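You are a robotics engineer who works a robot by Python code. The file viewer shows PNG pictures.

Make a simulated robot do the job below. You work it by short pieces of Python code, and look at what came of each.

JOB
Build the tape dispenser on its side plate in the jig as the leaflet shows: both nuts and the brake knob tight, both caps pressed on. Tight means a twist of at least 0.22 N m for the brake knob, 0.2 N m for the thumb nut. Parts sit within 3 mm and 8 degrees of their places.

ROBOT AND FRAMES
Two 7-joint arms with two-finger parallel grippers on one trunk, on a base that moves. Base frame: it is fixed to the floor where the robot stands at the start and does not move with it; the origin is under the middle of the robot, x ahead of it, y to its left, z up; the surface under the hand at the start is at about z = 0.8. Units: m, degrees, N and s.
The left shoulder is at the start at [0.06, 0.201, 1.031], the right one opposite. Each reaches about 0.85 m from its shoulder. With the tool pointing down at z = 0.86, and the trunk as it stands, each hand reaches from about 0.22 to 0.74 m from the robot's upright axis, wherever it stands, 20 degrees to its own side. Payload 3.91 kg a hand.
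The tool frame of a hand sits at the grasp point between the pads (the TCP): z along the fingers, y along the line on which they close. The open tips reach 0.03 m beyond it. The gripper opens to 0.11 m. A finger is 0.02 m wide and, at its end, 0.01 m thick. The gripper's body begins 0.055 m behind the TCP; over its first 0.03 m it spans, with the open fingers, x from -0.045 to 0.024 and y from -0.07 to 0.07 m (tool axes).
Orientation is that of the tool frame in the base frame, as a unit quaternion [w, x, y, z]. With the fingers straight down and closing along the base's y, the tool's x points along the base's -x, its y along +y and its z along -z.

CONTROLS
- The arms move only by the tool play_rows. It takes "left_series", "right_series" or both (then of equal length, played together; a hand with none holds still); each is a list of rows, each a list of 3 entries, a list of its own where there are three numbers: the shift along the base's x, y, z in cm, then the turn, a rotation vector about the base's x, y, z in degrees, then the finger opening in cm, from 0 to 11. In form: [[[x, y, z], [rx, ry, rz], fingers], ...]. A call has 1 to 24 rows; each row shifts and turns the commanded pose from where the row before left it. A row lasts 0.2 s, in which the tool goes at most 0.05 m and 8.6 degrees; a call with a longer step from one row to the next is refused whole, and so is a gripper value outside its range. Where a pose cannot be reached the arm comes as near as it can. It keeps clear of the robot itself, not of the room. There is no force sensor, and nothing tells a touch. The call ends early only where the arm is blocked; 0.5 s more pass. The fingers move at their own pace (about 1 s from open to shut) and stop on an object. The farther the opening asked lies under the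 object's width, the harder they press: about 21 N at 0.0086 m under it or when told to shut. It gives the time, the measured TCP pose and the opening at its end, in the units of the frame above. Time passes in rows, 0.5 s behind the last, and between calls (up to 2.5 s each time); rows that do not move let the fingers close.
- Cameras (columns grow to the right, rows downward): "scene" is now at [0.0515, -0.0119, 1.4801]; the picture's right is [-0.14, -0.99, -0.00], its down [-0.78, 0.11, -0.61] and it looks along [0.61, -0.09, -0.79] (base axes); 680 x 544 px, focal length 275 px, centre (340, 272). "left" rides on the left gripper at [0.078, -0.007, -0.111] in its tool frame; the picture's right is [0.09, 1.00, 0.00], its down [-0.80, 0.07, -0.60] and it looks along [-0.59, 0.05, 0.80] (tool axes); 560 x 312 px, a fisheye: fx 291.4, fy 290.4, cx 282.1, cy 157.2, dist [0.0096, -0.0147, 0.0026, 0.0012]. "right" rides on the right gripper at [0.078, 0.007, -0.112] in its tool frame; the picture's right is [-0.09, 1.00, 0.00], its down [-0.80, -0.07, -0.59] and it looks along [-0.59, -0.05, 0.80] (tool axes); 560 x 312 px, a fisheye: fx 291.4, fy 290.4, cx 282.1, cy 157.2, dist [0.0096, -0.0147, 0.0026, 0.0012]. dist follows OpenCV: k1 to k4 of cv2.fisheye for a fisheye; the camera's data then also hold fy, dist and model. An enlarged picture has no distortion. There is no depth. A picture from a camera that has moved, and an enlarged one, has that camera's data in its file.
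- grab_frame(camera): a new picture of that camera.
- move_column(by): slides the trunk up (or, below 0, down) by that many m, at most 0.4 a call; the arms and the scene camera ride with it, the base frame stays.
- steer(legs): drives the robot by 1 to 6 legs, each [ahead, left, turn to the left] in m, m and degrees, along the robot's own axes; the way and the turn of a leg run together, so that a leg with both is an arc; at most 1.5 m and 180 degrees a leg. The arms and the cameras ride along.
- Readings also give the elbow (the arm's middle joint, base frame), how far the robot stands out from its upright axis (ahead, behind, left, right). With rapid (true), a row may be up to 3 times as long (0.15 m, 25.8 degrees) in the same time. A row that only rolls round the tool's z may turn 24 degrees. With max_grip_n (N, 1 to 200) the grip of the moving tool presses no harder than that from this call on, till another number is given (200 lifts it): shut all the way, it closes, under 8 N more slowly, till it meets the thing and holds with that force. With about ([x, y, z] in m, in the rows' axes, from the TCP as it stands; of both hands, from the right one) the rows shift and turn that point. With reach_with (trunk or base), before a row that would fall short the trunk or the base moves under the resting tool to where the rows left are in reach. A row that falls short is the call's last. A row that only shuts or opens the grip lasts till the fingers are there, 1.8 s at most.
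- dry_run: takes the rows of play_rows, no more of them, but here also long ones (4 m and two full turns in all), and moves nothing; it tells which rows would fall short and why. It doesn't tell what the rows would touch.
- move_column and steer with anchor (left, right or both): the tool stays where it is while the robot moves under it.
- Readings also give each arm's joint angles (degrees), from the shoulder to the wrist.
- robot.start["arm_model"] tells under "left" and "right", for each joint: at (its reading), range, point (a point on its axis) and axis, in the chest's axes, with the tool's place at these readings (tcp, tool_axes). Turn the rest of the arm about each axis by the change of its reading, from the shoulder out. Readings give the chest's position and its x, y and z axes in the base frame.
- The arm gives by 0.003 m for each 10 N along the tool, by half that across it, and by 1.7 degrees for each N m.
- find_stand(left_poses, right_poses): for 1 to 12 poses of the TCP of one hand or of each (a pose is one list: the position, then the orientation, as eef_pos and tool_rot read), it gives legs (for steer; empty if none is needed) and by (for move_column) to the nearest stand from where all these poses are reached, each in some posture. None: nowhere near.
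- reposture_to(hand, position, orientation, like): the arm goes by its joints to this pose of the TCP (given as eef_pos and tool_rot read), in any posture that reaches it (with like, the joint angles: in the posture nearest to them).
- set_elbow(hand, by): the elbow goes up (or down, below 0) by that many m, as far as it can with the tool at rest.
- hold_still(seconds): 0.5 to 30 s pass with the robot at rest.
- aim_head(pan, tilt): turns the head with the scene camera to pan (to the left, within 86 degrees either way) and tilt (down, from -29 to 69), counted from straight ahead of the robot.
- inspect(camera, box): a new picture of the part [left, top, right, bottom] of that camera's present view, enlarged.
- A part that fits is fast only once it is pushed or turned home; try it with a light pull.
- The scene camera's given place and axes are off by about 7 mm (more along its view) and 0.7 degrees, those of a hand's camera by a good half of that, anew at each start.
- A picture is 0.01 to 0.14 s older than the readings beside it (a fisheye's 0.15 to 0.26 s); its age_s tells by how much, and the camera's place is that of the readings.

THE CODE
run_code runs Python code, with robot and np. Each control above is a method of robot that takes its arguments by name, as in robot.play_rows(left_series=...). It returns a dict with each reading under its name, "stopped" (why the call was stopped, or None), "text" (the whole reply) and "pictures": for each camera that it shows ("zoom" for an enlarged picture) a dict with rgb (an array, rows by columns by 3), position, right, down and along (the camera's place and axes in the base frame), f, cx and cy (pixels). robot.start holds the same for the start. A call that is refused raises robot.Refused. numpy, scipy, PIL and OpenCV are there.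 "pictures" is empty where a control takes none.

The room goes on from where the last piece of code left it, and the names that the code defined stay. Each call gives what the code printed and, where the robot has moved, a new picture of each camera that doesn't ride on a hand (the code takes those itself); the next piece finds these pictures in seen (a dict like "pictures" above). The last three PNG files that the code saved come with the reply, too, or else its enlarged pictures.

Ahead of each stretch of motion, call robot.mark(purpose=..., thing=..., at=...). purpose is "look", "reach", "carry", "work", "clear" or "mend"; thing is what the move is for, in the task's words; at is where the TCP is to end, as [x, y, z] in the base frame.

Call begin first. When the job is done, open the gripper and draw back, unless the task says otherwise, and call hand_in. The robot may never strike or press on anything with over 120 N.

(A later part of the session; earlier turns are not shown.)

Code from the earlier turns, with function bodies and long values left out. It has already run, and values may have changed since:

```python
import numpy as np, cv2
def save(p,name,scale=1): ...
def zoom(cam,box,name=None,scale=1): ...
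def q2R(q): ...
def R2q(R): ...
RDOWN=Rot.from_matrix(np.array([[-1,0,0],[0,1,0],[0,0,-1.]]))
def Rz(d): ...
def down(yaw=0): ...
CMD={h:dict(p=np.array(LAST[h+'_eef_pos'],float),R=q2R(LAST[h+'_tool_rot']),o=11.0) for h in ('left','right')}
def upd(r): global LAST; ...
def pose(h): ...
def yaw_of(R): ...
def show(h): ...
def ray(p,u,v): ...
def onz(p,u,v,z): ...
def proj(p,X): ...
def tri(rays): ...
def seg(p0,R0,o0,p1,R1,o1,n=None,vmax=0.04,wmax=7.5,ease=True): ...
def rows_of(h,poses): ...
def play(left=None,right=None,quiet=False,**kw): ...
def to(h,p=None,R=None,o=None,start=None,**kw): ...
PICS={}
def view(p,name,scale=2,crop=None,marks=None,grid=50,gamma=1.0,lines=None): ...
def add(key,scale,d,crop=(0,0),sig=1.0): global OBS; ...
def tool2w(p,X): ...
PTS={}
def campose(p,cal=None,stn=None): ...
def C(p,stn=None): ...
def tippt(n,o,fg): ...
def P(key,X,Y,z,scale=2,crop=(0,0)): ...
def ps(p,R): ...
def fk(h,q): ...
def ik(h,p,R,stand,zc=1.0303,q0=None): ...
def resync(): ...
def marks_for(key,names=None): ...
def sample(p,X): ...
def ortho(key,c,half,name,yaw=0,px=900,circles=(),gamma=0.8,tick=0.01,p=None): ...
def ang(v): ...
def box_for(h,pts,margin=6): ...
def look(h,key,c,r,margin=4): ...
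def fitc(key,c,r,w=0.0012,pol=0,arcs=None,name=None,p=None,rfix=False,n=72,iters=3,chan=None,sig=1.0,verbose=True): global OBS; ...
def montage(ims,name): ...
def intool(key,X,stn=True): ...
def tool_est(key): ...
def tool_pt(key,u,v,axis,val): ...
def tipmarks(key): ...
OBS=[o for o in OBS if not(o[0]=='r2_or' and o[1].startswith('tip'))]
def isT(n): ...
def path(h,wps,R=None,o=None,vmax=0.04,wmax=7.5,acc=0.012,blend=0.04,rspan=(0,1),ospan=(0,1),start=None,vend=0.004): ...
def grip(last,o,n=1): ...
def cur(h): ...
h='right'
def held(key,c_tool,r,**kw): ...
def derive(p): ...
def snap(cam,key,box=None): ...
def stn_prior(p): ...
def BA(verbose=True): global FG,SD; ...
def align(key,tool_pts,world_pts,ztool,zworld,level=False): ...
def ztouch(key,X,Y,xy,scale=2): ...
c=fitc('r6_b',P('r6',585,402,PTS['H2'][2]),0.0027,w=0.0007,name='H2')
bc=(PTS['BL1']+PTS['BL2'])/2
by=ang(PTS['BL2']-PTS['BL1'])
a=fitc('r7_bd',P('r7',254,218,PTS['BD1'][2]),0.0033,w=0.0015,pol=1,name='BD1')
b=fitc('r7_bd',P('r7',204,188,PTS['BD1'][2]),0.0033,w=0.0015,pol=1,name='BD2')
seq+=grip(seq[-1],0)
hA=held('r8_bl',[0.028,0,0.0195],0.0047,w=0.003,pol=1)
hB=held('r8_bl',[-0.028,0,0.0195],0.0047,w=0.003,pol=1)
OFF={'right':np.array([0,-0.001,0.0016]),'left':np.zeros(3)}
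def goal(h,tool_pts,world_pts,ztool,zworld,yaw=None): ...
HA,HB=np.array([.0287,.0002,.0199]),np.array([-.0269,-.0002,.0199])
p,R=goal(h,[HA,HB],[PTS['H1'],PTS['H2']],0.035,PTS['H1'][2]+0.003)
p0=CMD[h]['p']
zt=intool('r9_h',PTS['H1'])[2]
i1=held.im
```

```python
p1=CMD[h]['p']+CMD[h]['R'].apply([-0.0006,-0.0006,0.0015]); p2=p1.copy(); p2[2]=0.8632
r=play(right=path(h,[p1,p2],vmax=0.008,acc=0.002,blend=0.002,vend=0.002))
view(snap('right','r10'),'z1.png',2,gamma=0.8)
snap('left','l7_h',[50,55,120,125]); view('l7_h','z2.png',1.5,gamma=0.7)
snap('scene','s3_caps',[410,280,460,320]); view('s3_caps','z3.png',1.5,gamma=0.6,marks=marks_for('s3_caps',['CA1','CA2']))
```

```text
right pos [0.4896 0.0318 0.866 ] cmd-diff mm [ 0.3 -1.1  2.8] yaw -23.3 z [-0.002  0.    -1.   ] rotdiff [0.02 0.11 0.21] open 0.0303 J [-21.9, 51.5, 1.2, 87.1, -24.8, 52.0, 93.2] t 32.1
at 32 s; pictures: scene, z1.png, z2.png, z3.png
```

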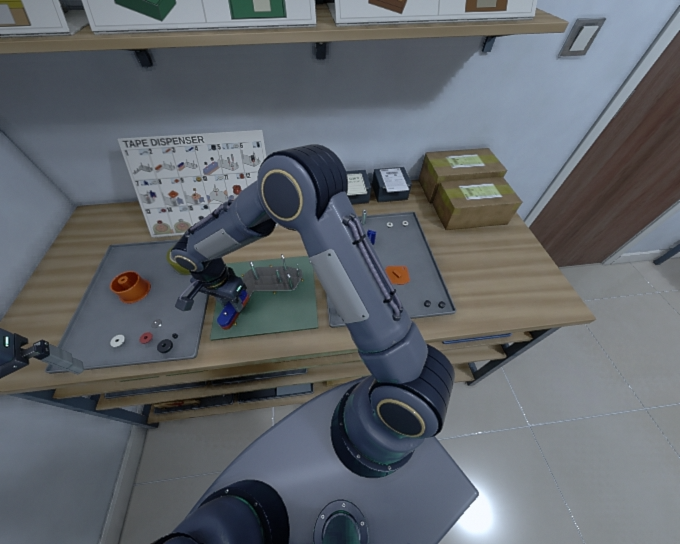

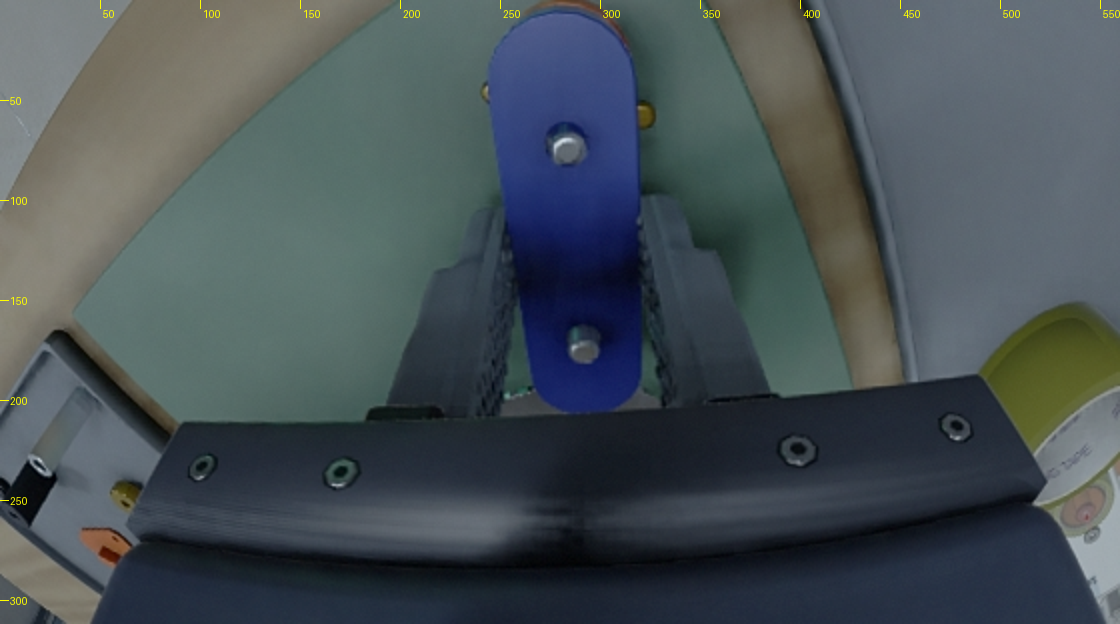

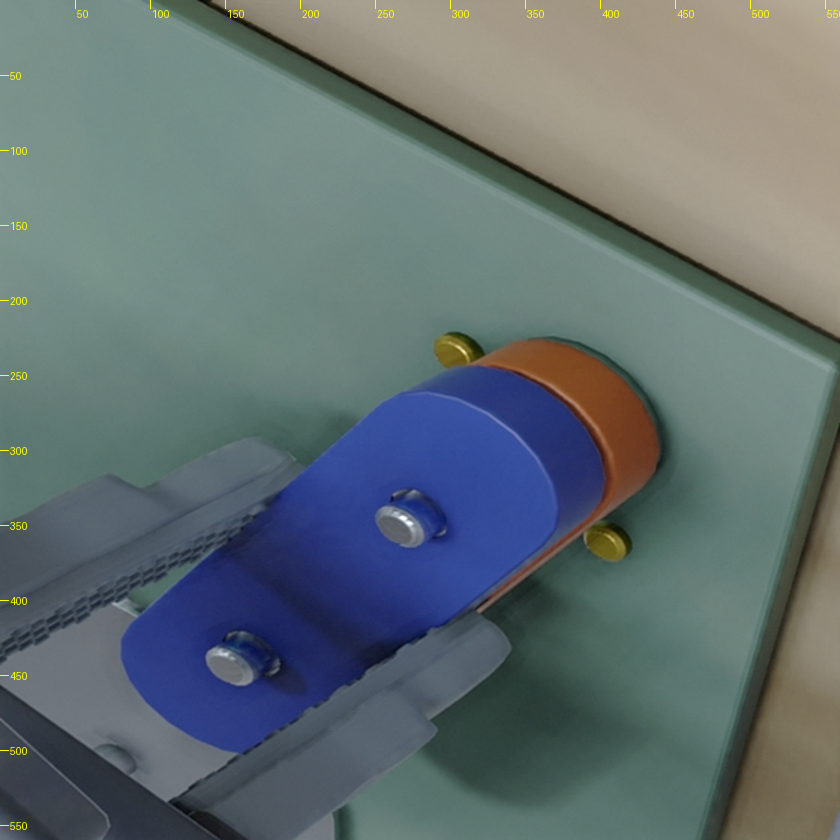

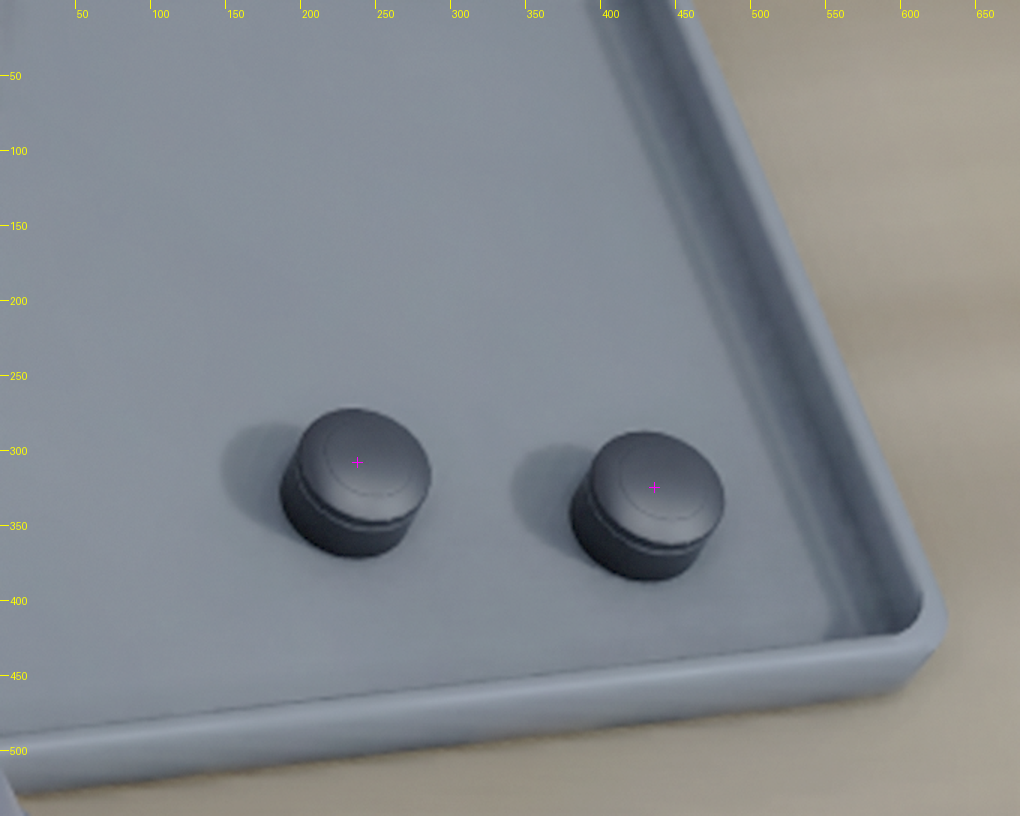

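```python
add('s3_caps',1.5,dict(CA1=(365,462),CA2=(658,486)),sig=3)
robot.mark(purpose='clear',thing='blue grip half',at=[0.489,0.033,0.92])
r=play(right=grip(cur(h),4.4),quiet=True)
look('right','r11_h',[PTS['H1'],PTS['H2']],0.012)
ca=PTS['CA1']
robot.mark(purpose='reach',thing='cap',at=[ca[0],ca[1],0.837])
p0=CMD[h]['p']
r=play(right=path(h,[[p0[0],p0[1],0.935],[ca[0],ca[1]+0.0,0.935],[ca[0],ca[1]+0.001,0.862]],R=down(-12),o=3.2,ospan=(0.2,0.6),rspan=(0.15,0.85),blend=0.05))
view(snap('right','r12'),'z1.png',2,gamma=0.8)
look('right','r12_c',PTS['CA1'],0.016); view('r12_c','z2.png',1.5,gamma=0.55,marks=marks_for('r12_c',['CA1']))
view('r11_h','z3.png',1.5,gamma=0.7,marks=marks_for('r11_h',['H1','H2']))
```

```text
right pos [ 0.4654 -0.4961  0.8633] cmd-diff mm [1.8 0.9 1.3] yaw -12.2 z [ 0.004 -0.002 -1.   ] rotdiff [-0.14 -0.22 -0.17] open 0.033 J [26.6, 9.5, -33.6, 124.0, -9.8, 30.9, -9.2] t 37.7
at 38 s; pictures: scene, z1.png, z2.png, z3.png
```

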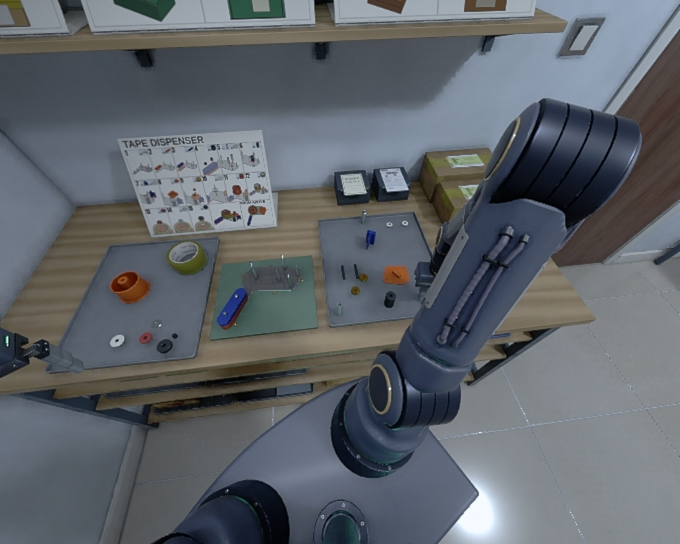

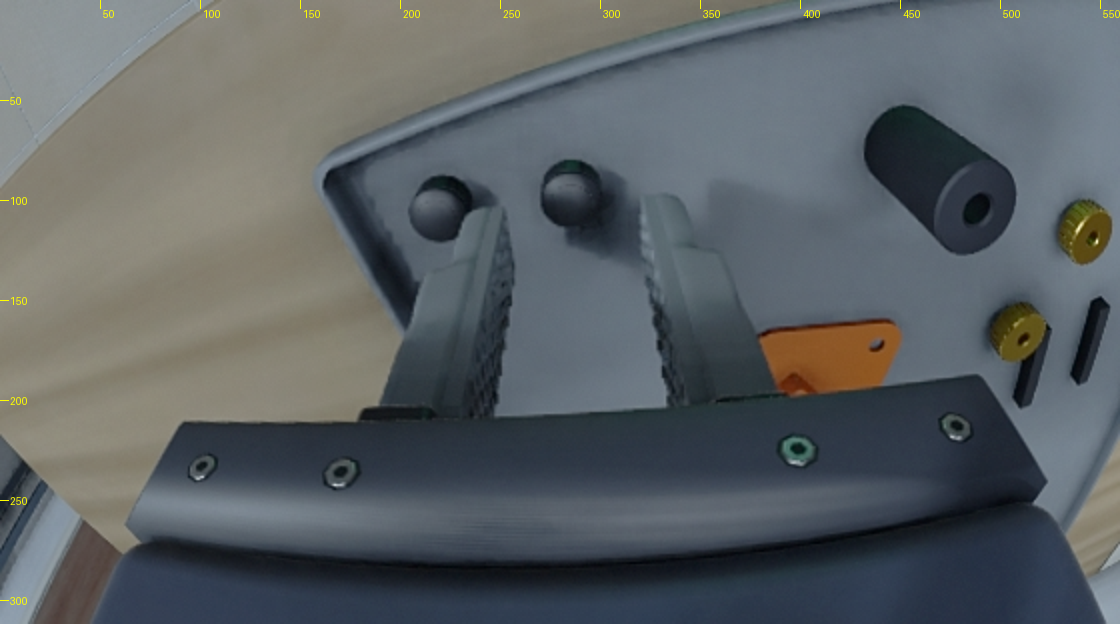

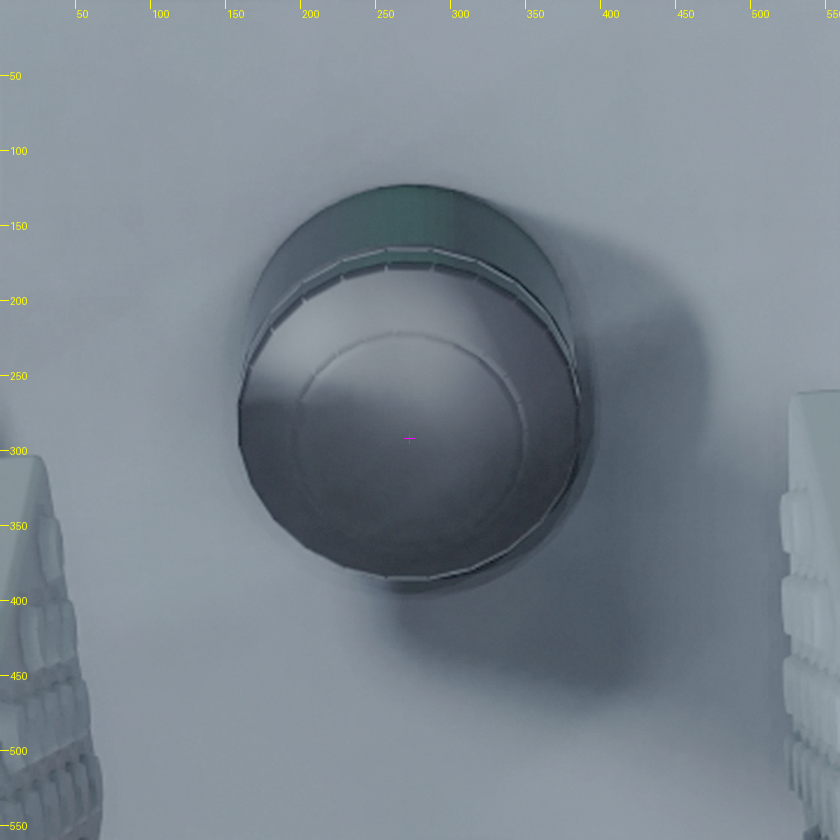

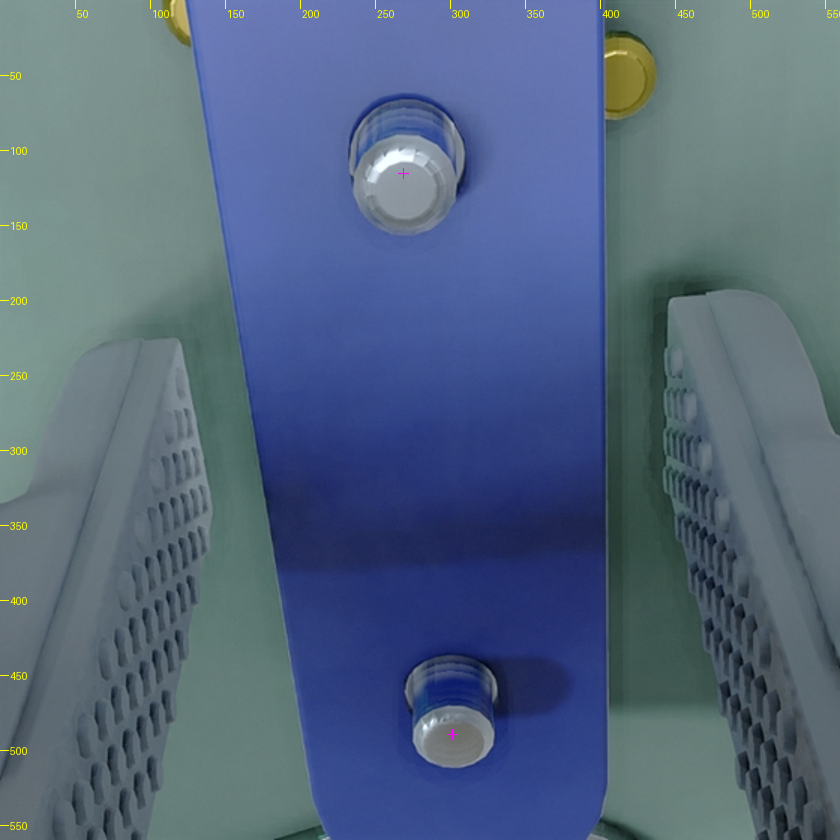

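```python
add('r11_h',1.5,dict(H1=(405,188),H2=(453,741)),sig=1.5)
look('right','r12_ro',PTS['RO'],0.016); look('right','r12_n',[PTS['NU1'],PTS['NU2']],0.014); look('right','r12_c1',PTS['C1'],0.01); look('right','r12_c2',PTS['CA2'],0.014)
a=fitc('r12_ro',PTS['RO'],0.0048,w=0.002,pol=1,name='RO'); b=fitc('r12_c1',PTS['C1'],0.0034,w=0.002,name='C1')
n1=fitc('r12_n',PTS['NU1'],0.0035,w=0.002,name='NU1',sig=2); n2=fitc('r12_n',PTS['NU2'],0.0035,w=0.002,name='NU2',sig=2)
add('r12_c',1.5,dict(CA1=(410,440)),sig=2)
BA(['CA1','CA2','RO','C1','SW'])
montage([ortho('r12_ro',PTS['RO'],0.018,None,px=400,circles=[(PTS['RO'],.0048),(PTS['RO'],.014)],tick=.005),ortho('r12_n',PTS['NU1'],0.018,None,px=400,circles=[(PTS['NU1'],.0035),(PTS['NU1'],.012)],tick=.005),ortho('r12_n',PTS['NU2'],0.018,None,px=400,circles=[(PTS['NU2'],.0035)],tick=.005)],'z2.png')
ZT=0.8035
top=fitc('r12_c',[*PTS['CA1'][:2],PTS['CA1'][2]-0.002],0.009,w=0.0015,arcs=[(80,280)],pol=1)
for z in (0.802,0.8035,0.805): bot=fitc('r12_c',[*top[0][:2],z],top[1],w=0.0015,arcs=[(-50,50)],pol=1,rfix=True)
montage([ortho('r12_c',top[0],0.014,None,px=500,circles=[top],tick=.002,gamma=.55),ortho('r12_c',bot[0],0.014,None,px=500,circles=[bot],tick=.002,gamma=.55)],'z1.png')
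print(tool_est('r12_c')[0]-CMD[h]['p'])
```

```text
fit RO [ 0.47424 -0.39272  0.85003] d 8.89 mad 0.002 n 72
fit C1 [ 0.55436 -0.40254  0.80793] d 6.67 mad 0.026 n 72
fit NU1 [ 0.52249 -0.30452  0.81779] d 7.90 mad 0.034 n 72
fit NU2 [ 0.56515 -0.33422  0.81743] d 6.55 mad 0.055 n 72
rms 0.32 big []
right rot deg [ 0.13 -0.63 -0.17] t mm [-1.5 -0.2 10.4] sd [0.08 0.06 0.03] [0.1 0.3 0.6]
CA1 [ 0.4639 -0.4978  0.8164] [0.6 0.5 1.2]
CA2 [ 0.4559 -0.5363  0.8165] [0.8 1.2 1.4]
RO [ 0.4749 -0.3929  0.8509] [0.3 0.3 0.7]
C1 [ 0.5556 -0.4026  0.8083] [0.4 0.3 0.7]
SW [0.4756 0.2422 0.8061] [0.6 0.4 1.1]
fit r12_c [ 0.46399 -0.49793  0.81439] d 17.93 mad 0.031 n 40
fit r12_c [ 0.46475 -0.49809  0.802  ] d 17.93 mad 0.022 n 21
fit r12_c [ 0.4642  -0.49792  0.8035 ] d 17.93 mad 0.041 n 21
fit r12_c [ 0.46366 -0.49774  0.805  ] d 17.93 mad 0.042 n 21
[ 1.75826427e-03 -5.51858873e-05  7.93368816e-04]
at 38 s; pictures: z2.png, z1.png
```

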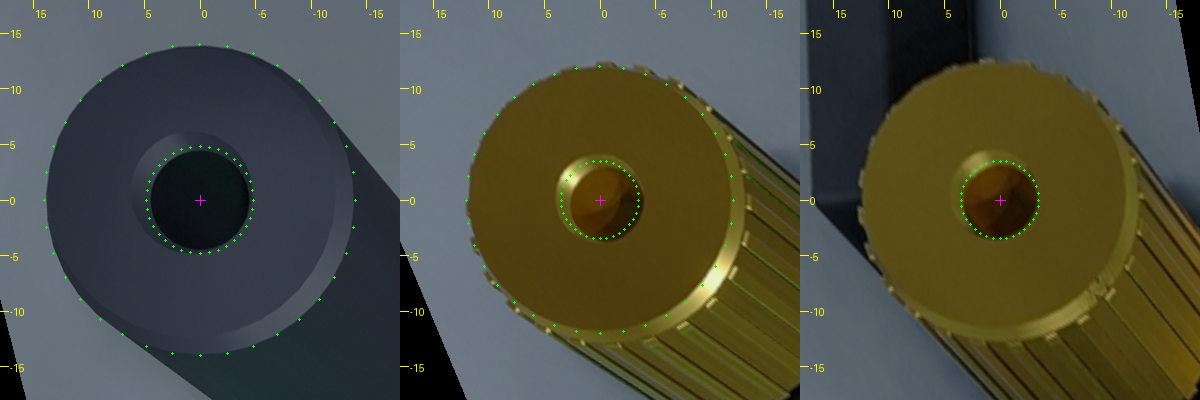

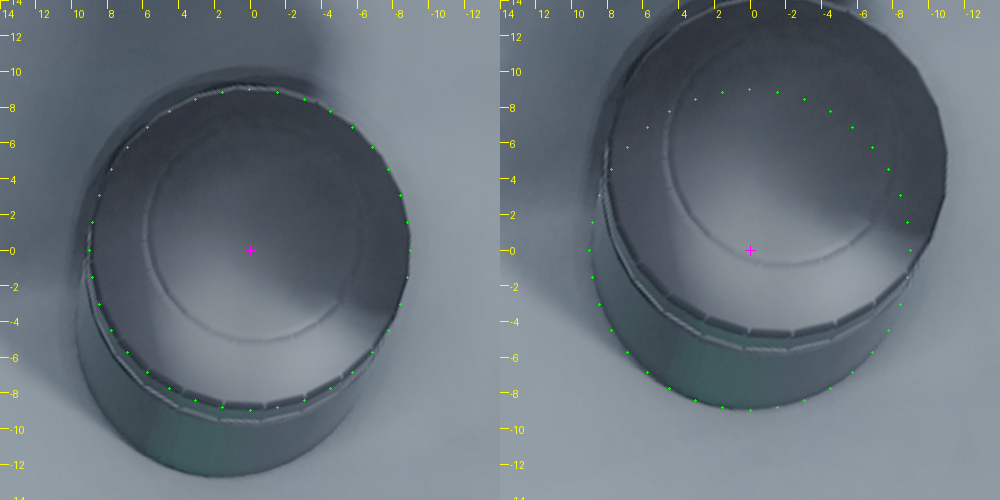

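```python
ZT=0.804
p,R=align('r12_c',[[0,0,0]],[top[0]],0.0325,ZT)
seq=path(h,[p],R=R,o=2.8,acc=0.008); seq+=grip(seq[-1],0)
r=play(right=seq)
look('right','r13_c',CMD[h]['p']+CMD[h]['R'].apply([0,0,0.024]),0.016); view('r13_c','z1.png',1.5,gamma=0.55)
look('right','r13_ro',PTS['RO'],0.016); a=fitc('r13_ro',PTS['RO'],0.00445,w=0.002,pol=1,name='RO')
look('right','r13_n',[PTS['NU1'],PTS['NU2']],0.014); view('r13_n','z3.png',1.2,gamma=0.7,marks=marks_for('r13_n'))
BA(False); tz=tool_est('r13_ro')[0]; print(tz,tz-CMD[h]['p'])
t=held('r13_c',[0,0,tz[2]-0.8144],0.009,w=0.002,arcs=[(130,230)],pol=1,rfix=True); i1=held.im
b=held('r13_c',[0,0,tz[2]-ZT],0.009,w=0.002,arcs=[(-50,50)],pol=1,rfix=True); montage([i1,held.im],'z2.png')
```

```text
shift mm [ -1.37  -0.82 -26.29] turn 0.00
right pos [ 0.4646 -0.4987  0.8368] cmd-diff mm [ 2.4 -0.9  1.1] yaw -12.1 z [-0.002 -0.004 -1.   ] rotdiff [-0.22  0.14 -0.06] open 0.017 J [30.5, 14.6, -31.9, 124.5, -5.4, 25.5, -13.7] t 39.6
fit RO [ 0.4746  -0.39315  0.85086] d 8.90 mad 0.025 n 72
rms 0.32 big []
right rot deg [ 0.12 -0.63 -0.18] t mm [-1.5 -0.2 10.3] sd [0.08 0.06 0.03] [0.1 0.3 0.6]
[ 0.46368392 -0.49836434  0.83686814] [ 0.00150456 -0.00058171  0.00116168]
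held [-0.68 -0.05 22.47] d 18.00
held [-4.400e-01 -1.000e-02  3.287e+01] d 18.00
at 40 s; pictures: scene, z1.png, z3.png, z2.png
```

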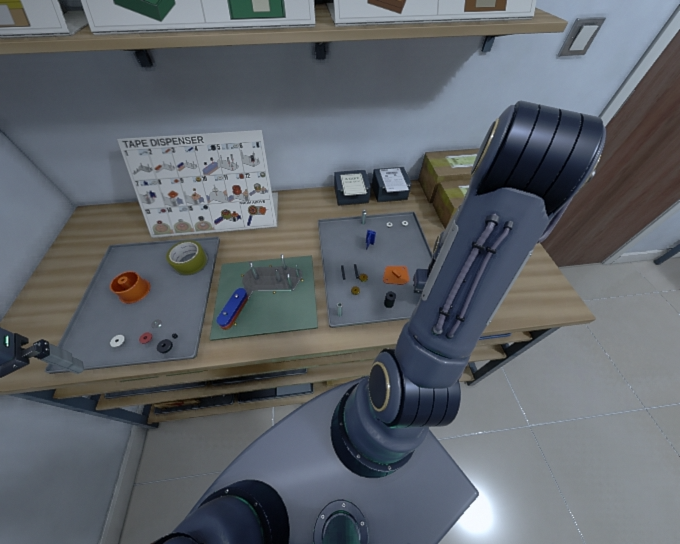

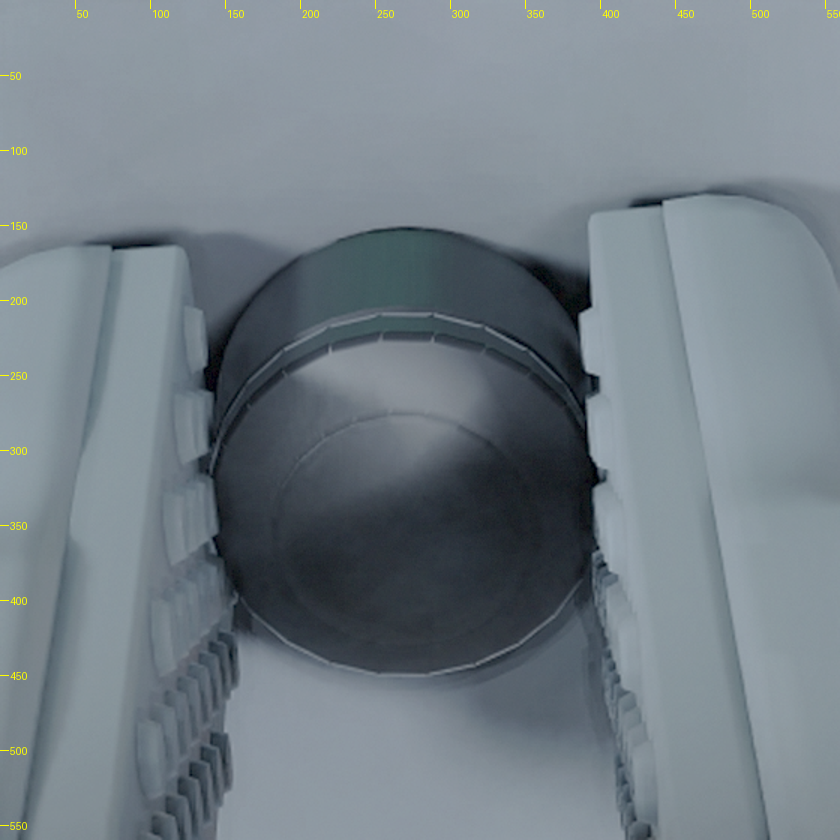

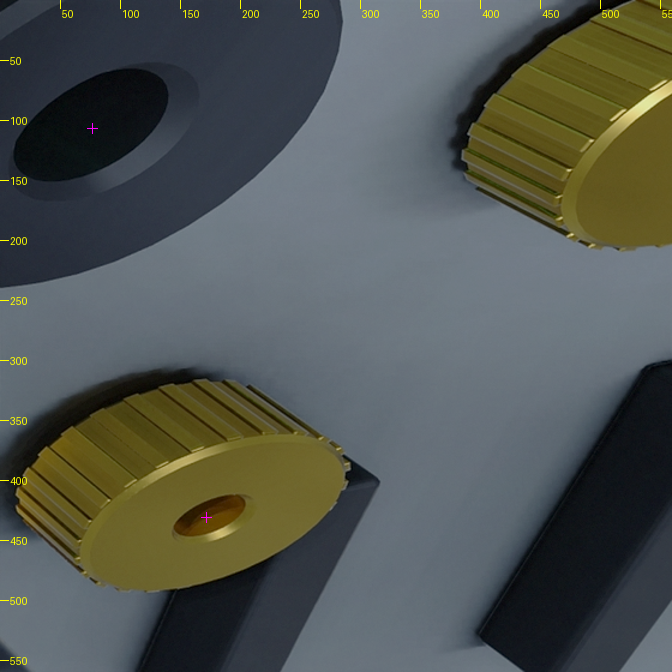

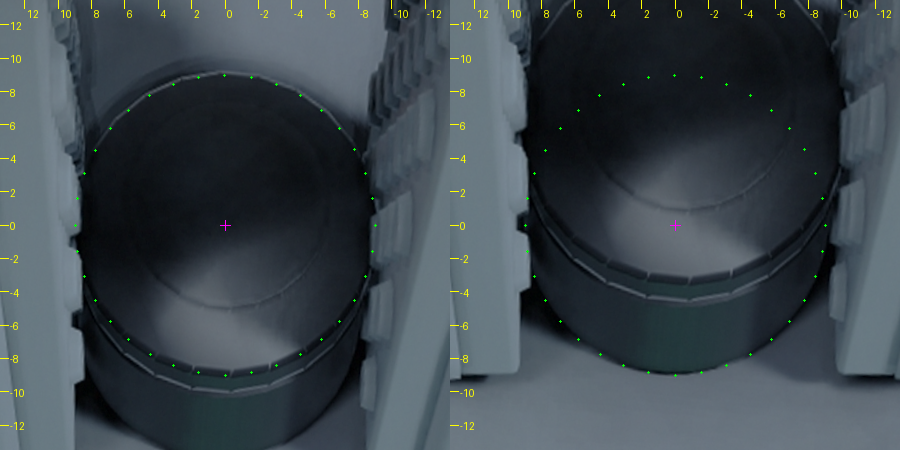

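```python
CAP=np.array([-0.0005,0,0.0329]); OFF['right']=np.array([0.0001,-0.0004,0.002])
p,R=goal(h,[CAP],[PTS['H2']],CAP[2],PTS['H2'][2]+0.004,yaw=-24)
robot.mark(purpose='carry',thing='cap',at=[p[0],p[1],0.88])
p0=CMD[h]['p']
r=play(right=path(h,[[p0[0],p0[1],0.935],[p[0]-0.012,p[1]-0.02,0.935],p+[0,0,0.012],p],R=R,rspan=(0.15,0.85),blend=0.05,vend=0.002))
view(snap('right','r14'),'z1.png',2,gamma=0.8)
look('right','r14_c',[CMD[h]['p']+CMD[h]['R'].apply([0,0,0.024]),PTS['H2']-[0,0,.007]],0.012); view('r14_c','z2.png',1.5,gamma=0.55,marks=marks_for('r14_c',['H2']))
look('right','r14_a',[PTS['H1'],PTS['b1'],PTS['b2']],0.005); view('r14_a','z3.png',1.5,gamma=0.7,marks=marks_for('r14_a',['H1','b1','b2']))
```

```text
right pos [0.5147 0.0222 0.8891] cmd-diff mm [ 1.6 -0.1  0.2] yaw -24.0 z [ 0.002 -0.    -1.   ] rotdiff [-0.02 -0.11 -0.01] open 0.017 J [-20.6, 49.1, 0.3, 84.6, -23.1, 55.9, 89.5] t 44.4
at 44 s; pictures: scene, z1.png, z2.png, z3.png
```

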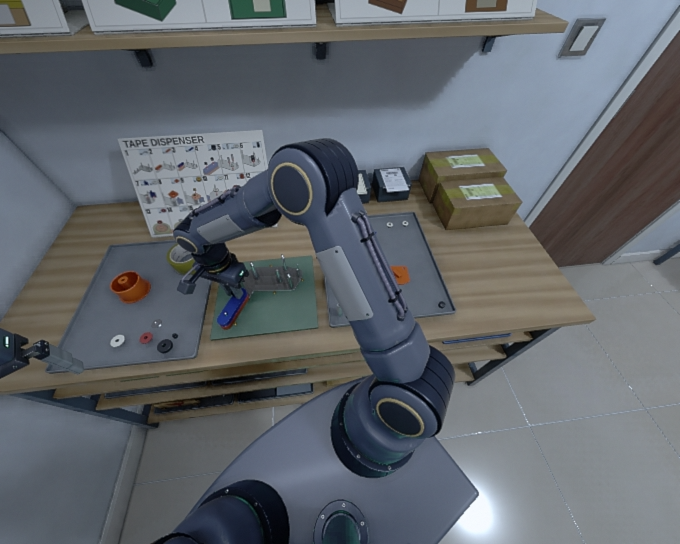

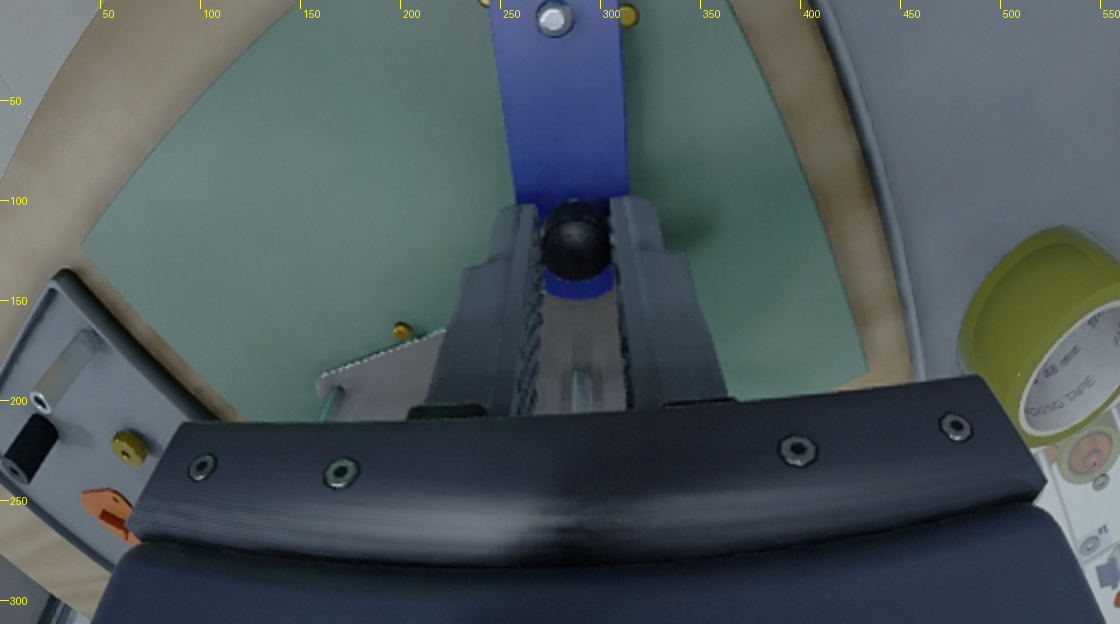

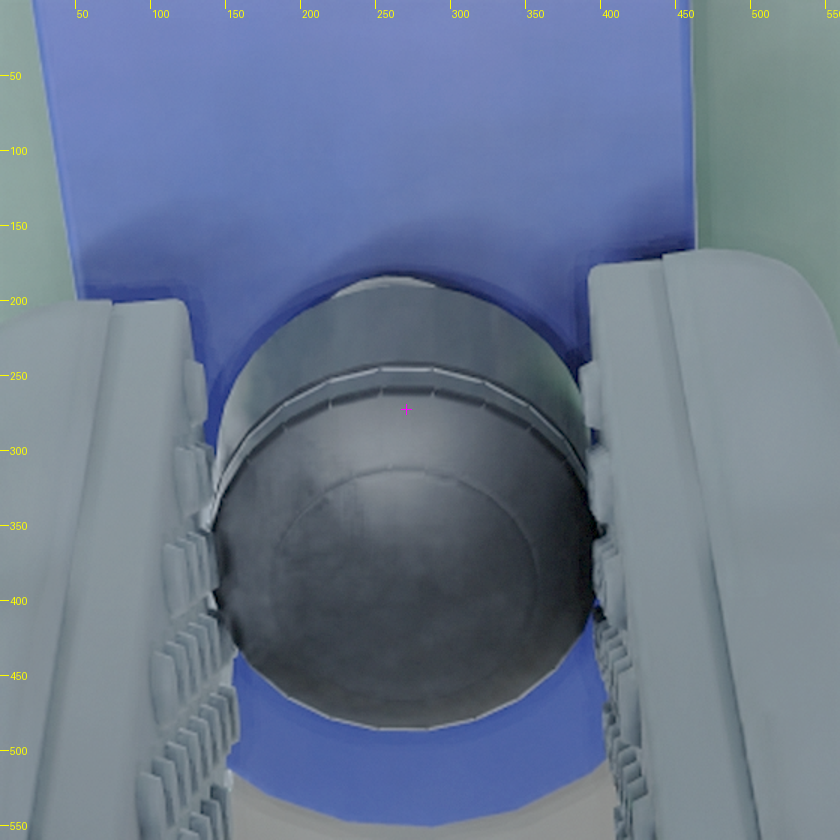

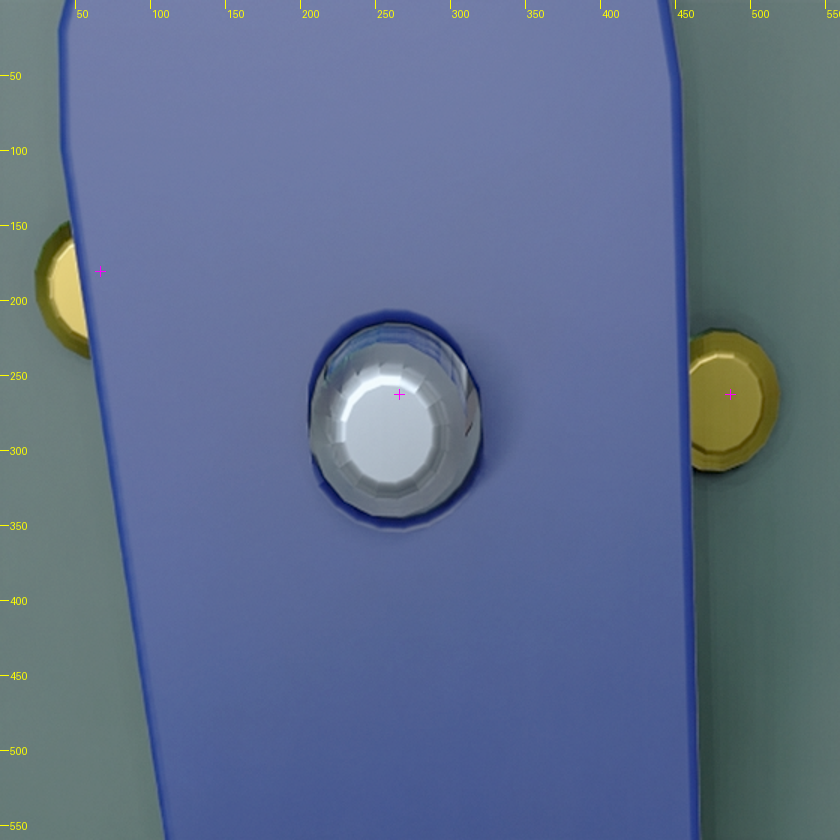

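```python
OBS=[o for o in OBS if not(o[0]=='r11_h')]
b=fitc('r14_a',P('r14_a',723,401,PTS['b1'][2],1.5),0.0028,w=0.0007,pol=-1,arcs=None,name='b1')
look('right','r14_b3',PTS['b3'],0.008); b3=fitc('r14_b3',P('r14',402,331,PTS['b3'][2]),0.0028,w=0.0008,pol=-1,name='b3')
snap('right','r14_t',[5,180,85,260]); t1=fitc('r14_t',PTS['T1'],0.0045,w=0.002,pol=1); ro=fitc('r14_t',PTS['RO'],0.00445,w=0.002,pol=1,name='RO',sig=1.5); n1=fitc('r14_t',PTS['NU1'],0.0035,w=0.002,name='NU1',sig=3)
BA(['b1','b3','H1','H2'])
a=fitc('r14_a',P('r14_a',389,429,PTS['H1'][2],1.5),0.0027,w=0.0007)
print('H1 moved mm',((a[0]-PTS['H1'])*1000).round(2),'in tool',(intool('r14_a',a[0])*1000).round(2))
a2=fitc('r11_h',P('r11_h',405,188,PTS['H1'][2],1.5),0.0027,w=0.0007); a3=fitc('r11_h',P('r11_h',453,741,PTS['H1'][2],1.5),0.0028,w=0.0007); a4=fitc('r11_h',P('r11_h',620,75,PTS['b1'][2],1.5),0.0028,w=0.0007,pol=-1)
print('r11: H1-b1',((a2[0]-a4[0]-(PTS['H1']-PTS['b1']))*1000).round(2),'H2-H1',((a3[0]-a2[0]-(PTS['H2']-PTS['H1']))*1000).round(2))
snap('left','l8_j',[0,60,120,170]); view('l8_j','z2.png',2,gamma=0.7,marks=marks_for('l8_j'))
montage([ortho('r14_a',a[0],0.007,None,px=400,circles=[a,(a[0],.004)],tick=.002),ortho('r14_b3',b3[0],0.007,None,px=400,circles=[b3],tick=.002)],'z1.png')
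print(tool_est('r14_a')[0]-CMD[h]['p'], (intool('r14_a',PTS['H2'])*1000).round(2))
snap('scene','s4_j',[215,250,315,330]); view('s4_j','z3.png',2,gamma=0.7,marks=marks_for('s4_j'))
```

```text
fit b1 [0.47699 0.05904 0.81433] d 5.51 mad 0.027 n 58
fit b3 [ 0.54012 -0.07122  0.81504] d 7.38 mad 0.068 n 50
fit r14_t [ 0.45872 -0.25108  0.85584] d 8.21 mad 0.142 n 72
fit RO [ 0.47656 -0.39181  0.8508 ] d 10.45 mad 0.044 n 56
fit NU1 [ 0.52459 -0.30246  0.81794] d 7.26 mad 0.180 n 72
rms 0.32 big []
right rot deg [ 0.12 -0.65 -0.17] t mm [-1.4 -0.2 10.3] sd [0.08 0.05 0.03] [0.1 0.3 0.6]
b1 [0.477  0.0598 0.8141] [0.4 0.2 0.8]
b3 [ 0.5402 -0.0715  0.8145] [0.4 0.3 0.7]
H1 [0.4628 0.0443 0.8539] [0.3 0.2 0.7]
H2 [0.5137 0.0217 0.8539] [0.5 0.3 0.8]
fit r14_a [0.46374 0.04377 0.85391] d 4.81 mad 0.035 n 72
H1 moved mm [ 0.94 -0.52  0.  ] in tool [54.81 -0.58 35.4 ]
fit r11_h [0.46314 0.04418 0.85391] d 4.53 mad 0.030 n 69
fit r11_h [0.5141  0.02151 0.85391] d 6.00 mad 0.086 n 71
fit r11_h [0.47642 0.0602  0.81412] d 5.69 mad 0.039 n 47
r11: H1-b1 [ 0.91 -0.5   0.  ] H2-H1 [ 0.04 -0.04 -0.  ]
[ 0.00087136 -0.00038852  0.00045723] [ 0.16 -0.36 35.45]
at 44 s; pictures: z2.png, z1.png, z3.png
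```

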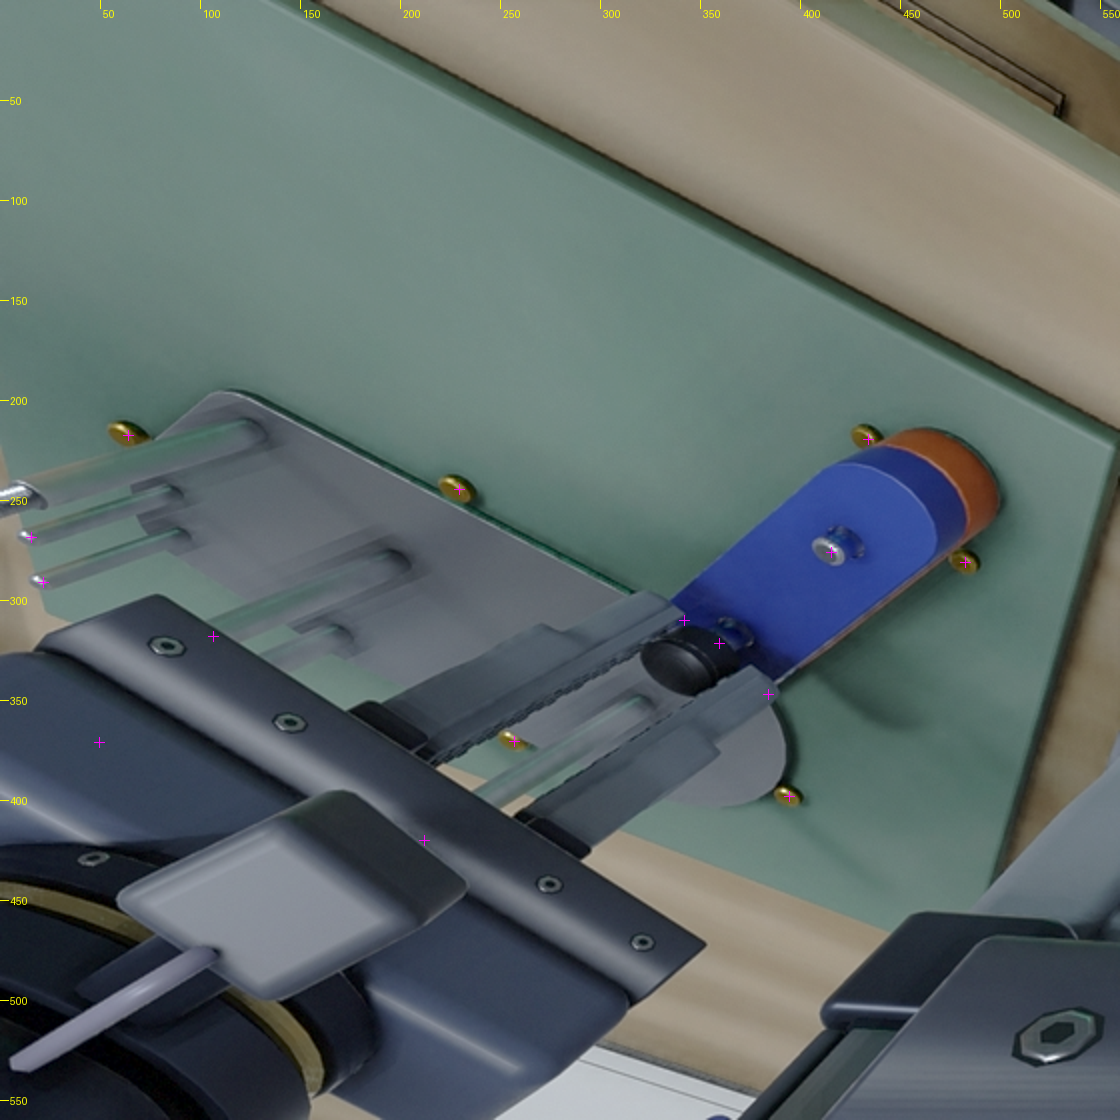

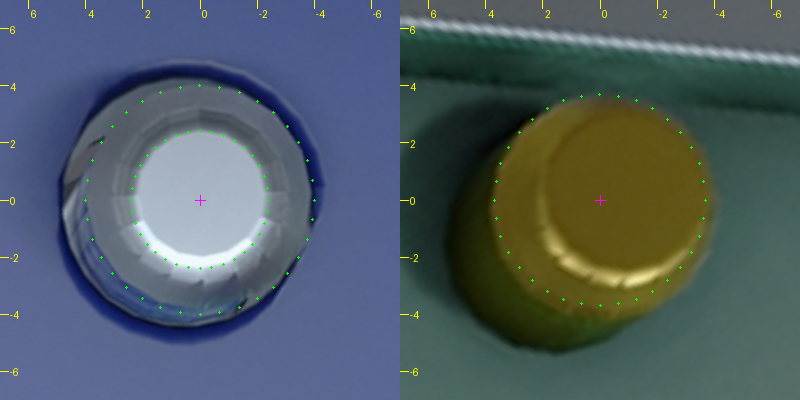

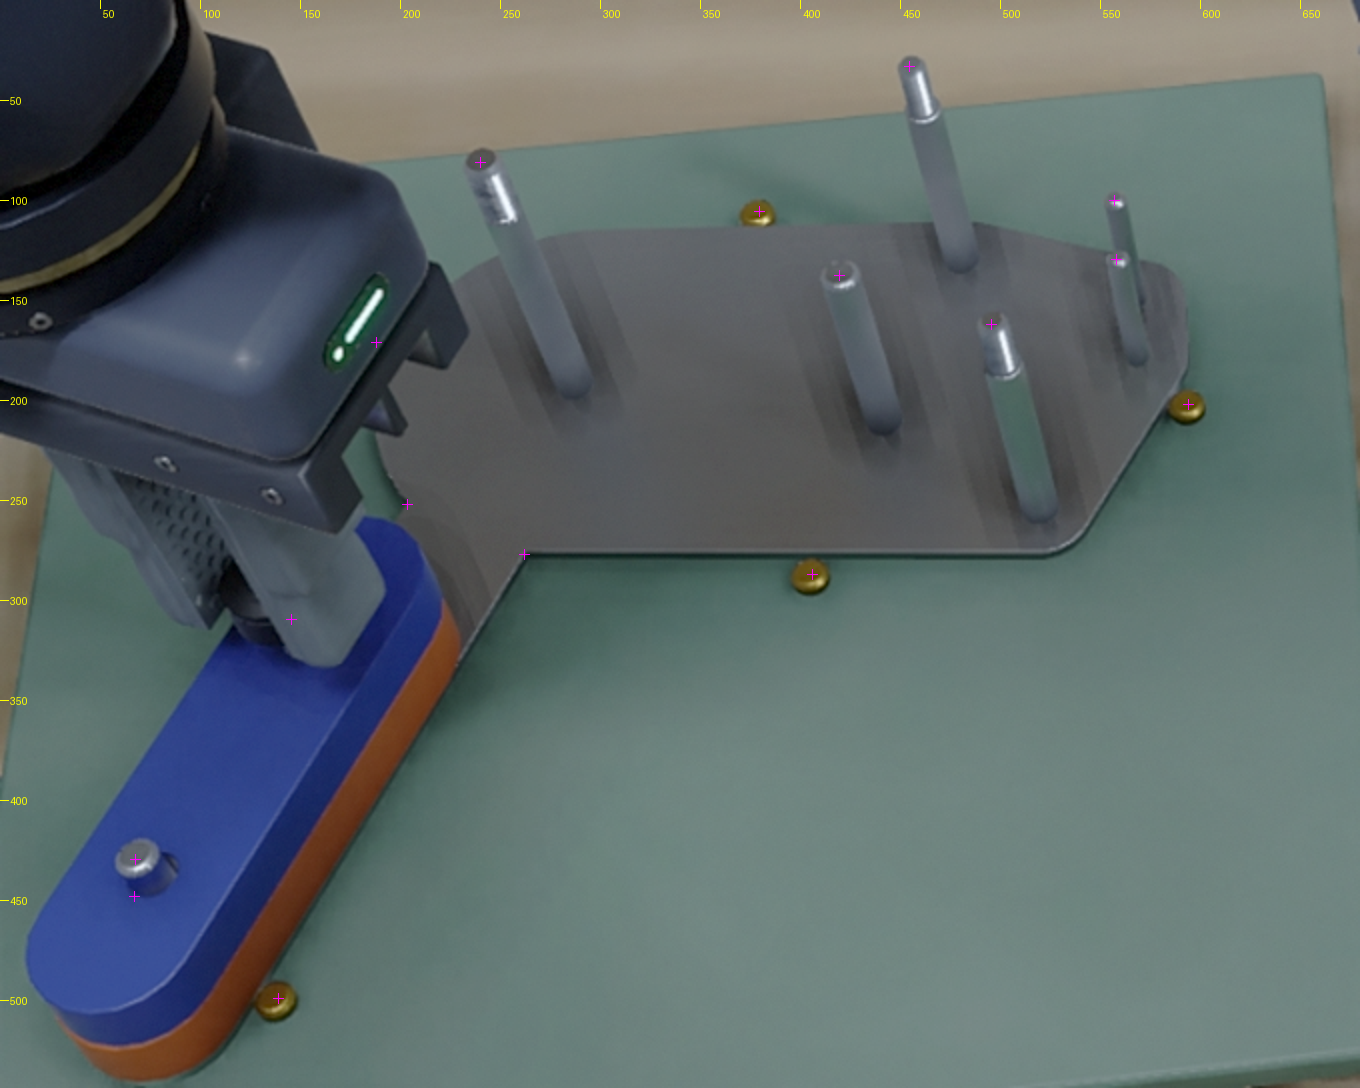

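```python
robot.mark(purpose='work',thing='cap',at=[0.5146,0.0212,0.8795])
z_ref=CMD[h]['p'][2]
p1=CMD[h]['p']+CMD[h]['R'].apply([-0.0004,-0.00045,0.0007]); p2=p1.copy(); p2[2]=z_ref-0.0098-0.004
seq=path(h,[p1,p2],vmax=0.003,acc=0.001,blend=0.001,vend=0.001)
r=play(right=seq)
def capcheck(key):
    look('right',key+'a',[PTS['H1'],PTS['b1']],0.006)
    look('right',key+'c',[CMD[h]['p']+CMD[h]['R'].apply([0,0,0.02]),PTS['H2']-[0,0,.007]],0.012); view(key+'c','z1.png',1.5,gamma=0.55)
    t=held(key+'c',[-0.0006,0,0.0225],0.009,w=0.002,arcs=[(130,230)],pol=1,rfix=True)
    print('z read',PICS[key+'a']['tp'][2],PICS[key+'a']['rp'][2],'cmd',CMD[h]['p'][2])
capcheck('r15')
snap('left','l9_j',[50,85,95,130]); view('l9_j','z2.png',2,gamma=0.6)
snap('scene','s5_j',[215,280,265,320]); view('s5_j','z3.png',1.5,gamma=0.6)
```

```text
right pos [0.5145 0.0211 0.8792] cmd-diff mm [ 1.2 -0.6  4.1] yaw -24.1 z [ 0.004  0.001 -1.   ] rotdiff [ 0.06 -0.25 -0.13] open 0.017 J [-20.4, 50.2, -0.1, 84.8, -23.4, 54.4, 89.7] t 45.8
held [-0.75 -0.11 22.5 ] d 18.00
z read 0.8790828079000919 0.8792 cmd 0.8751053376646865
at 46 s; pictures: scene, z1.png, z2.png, z3.png
```

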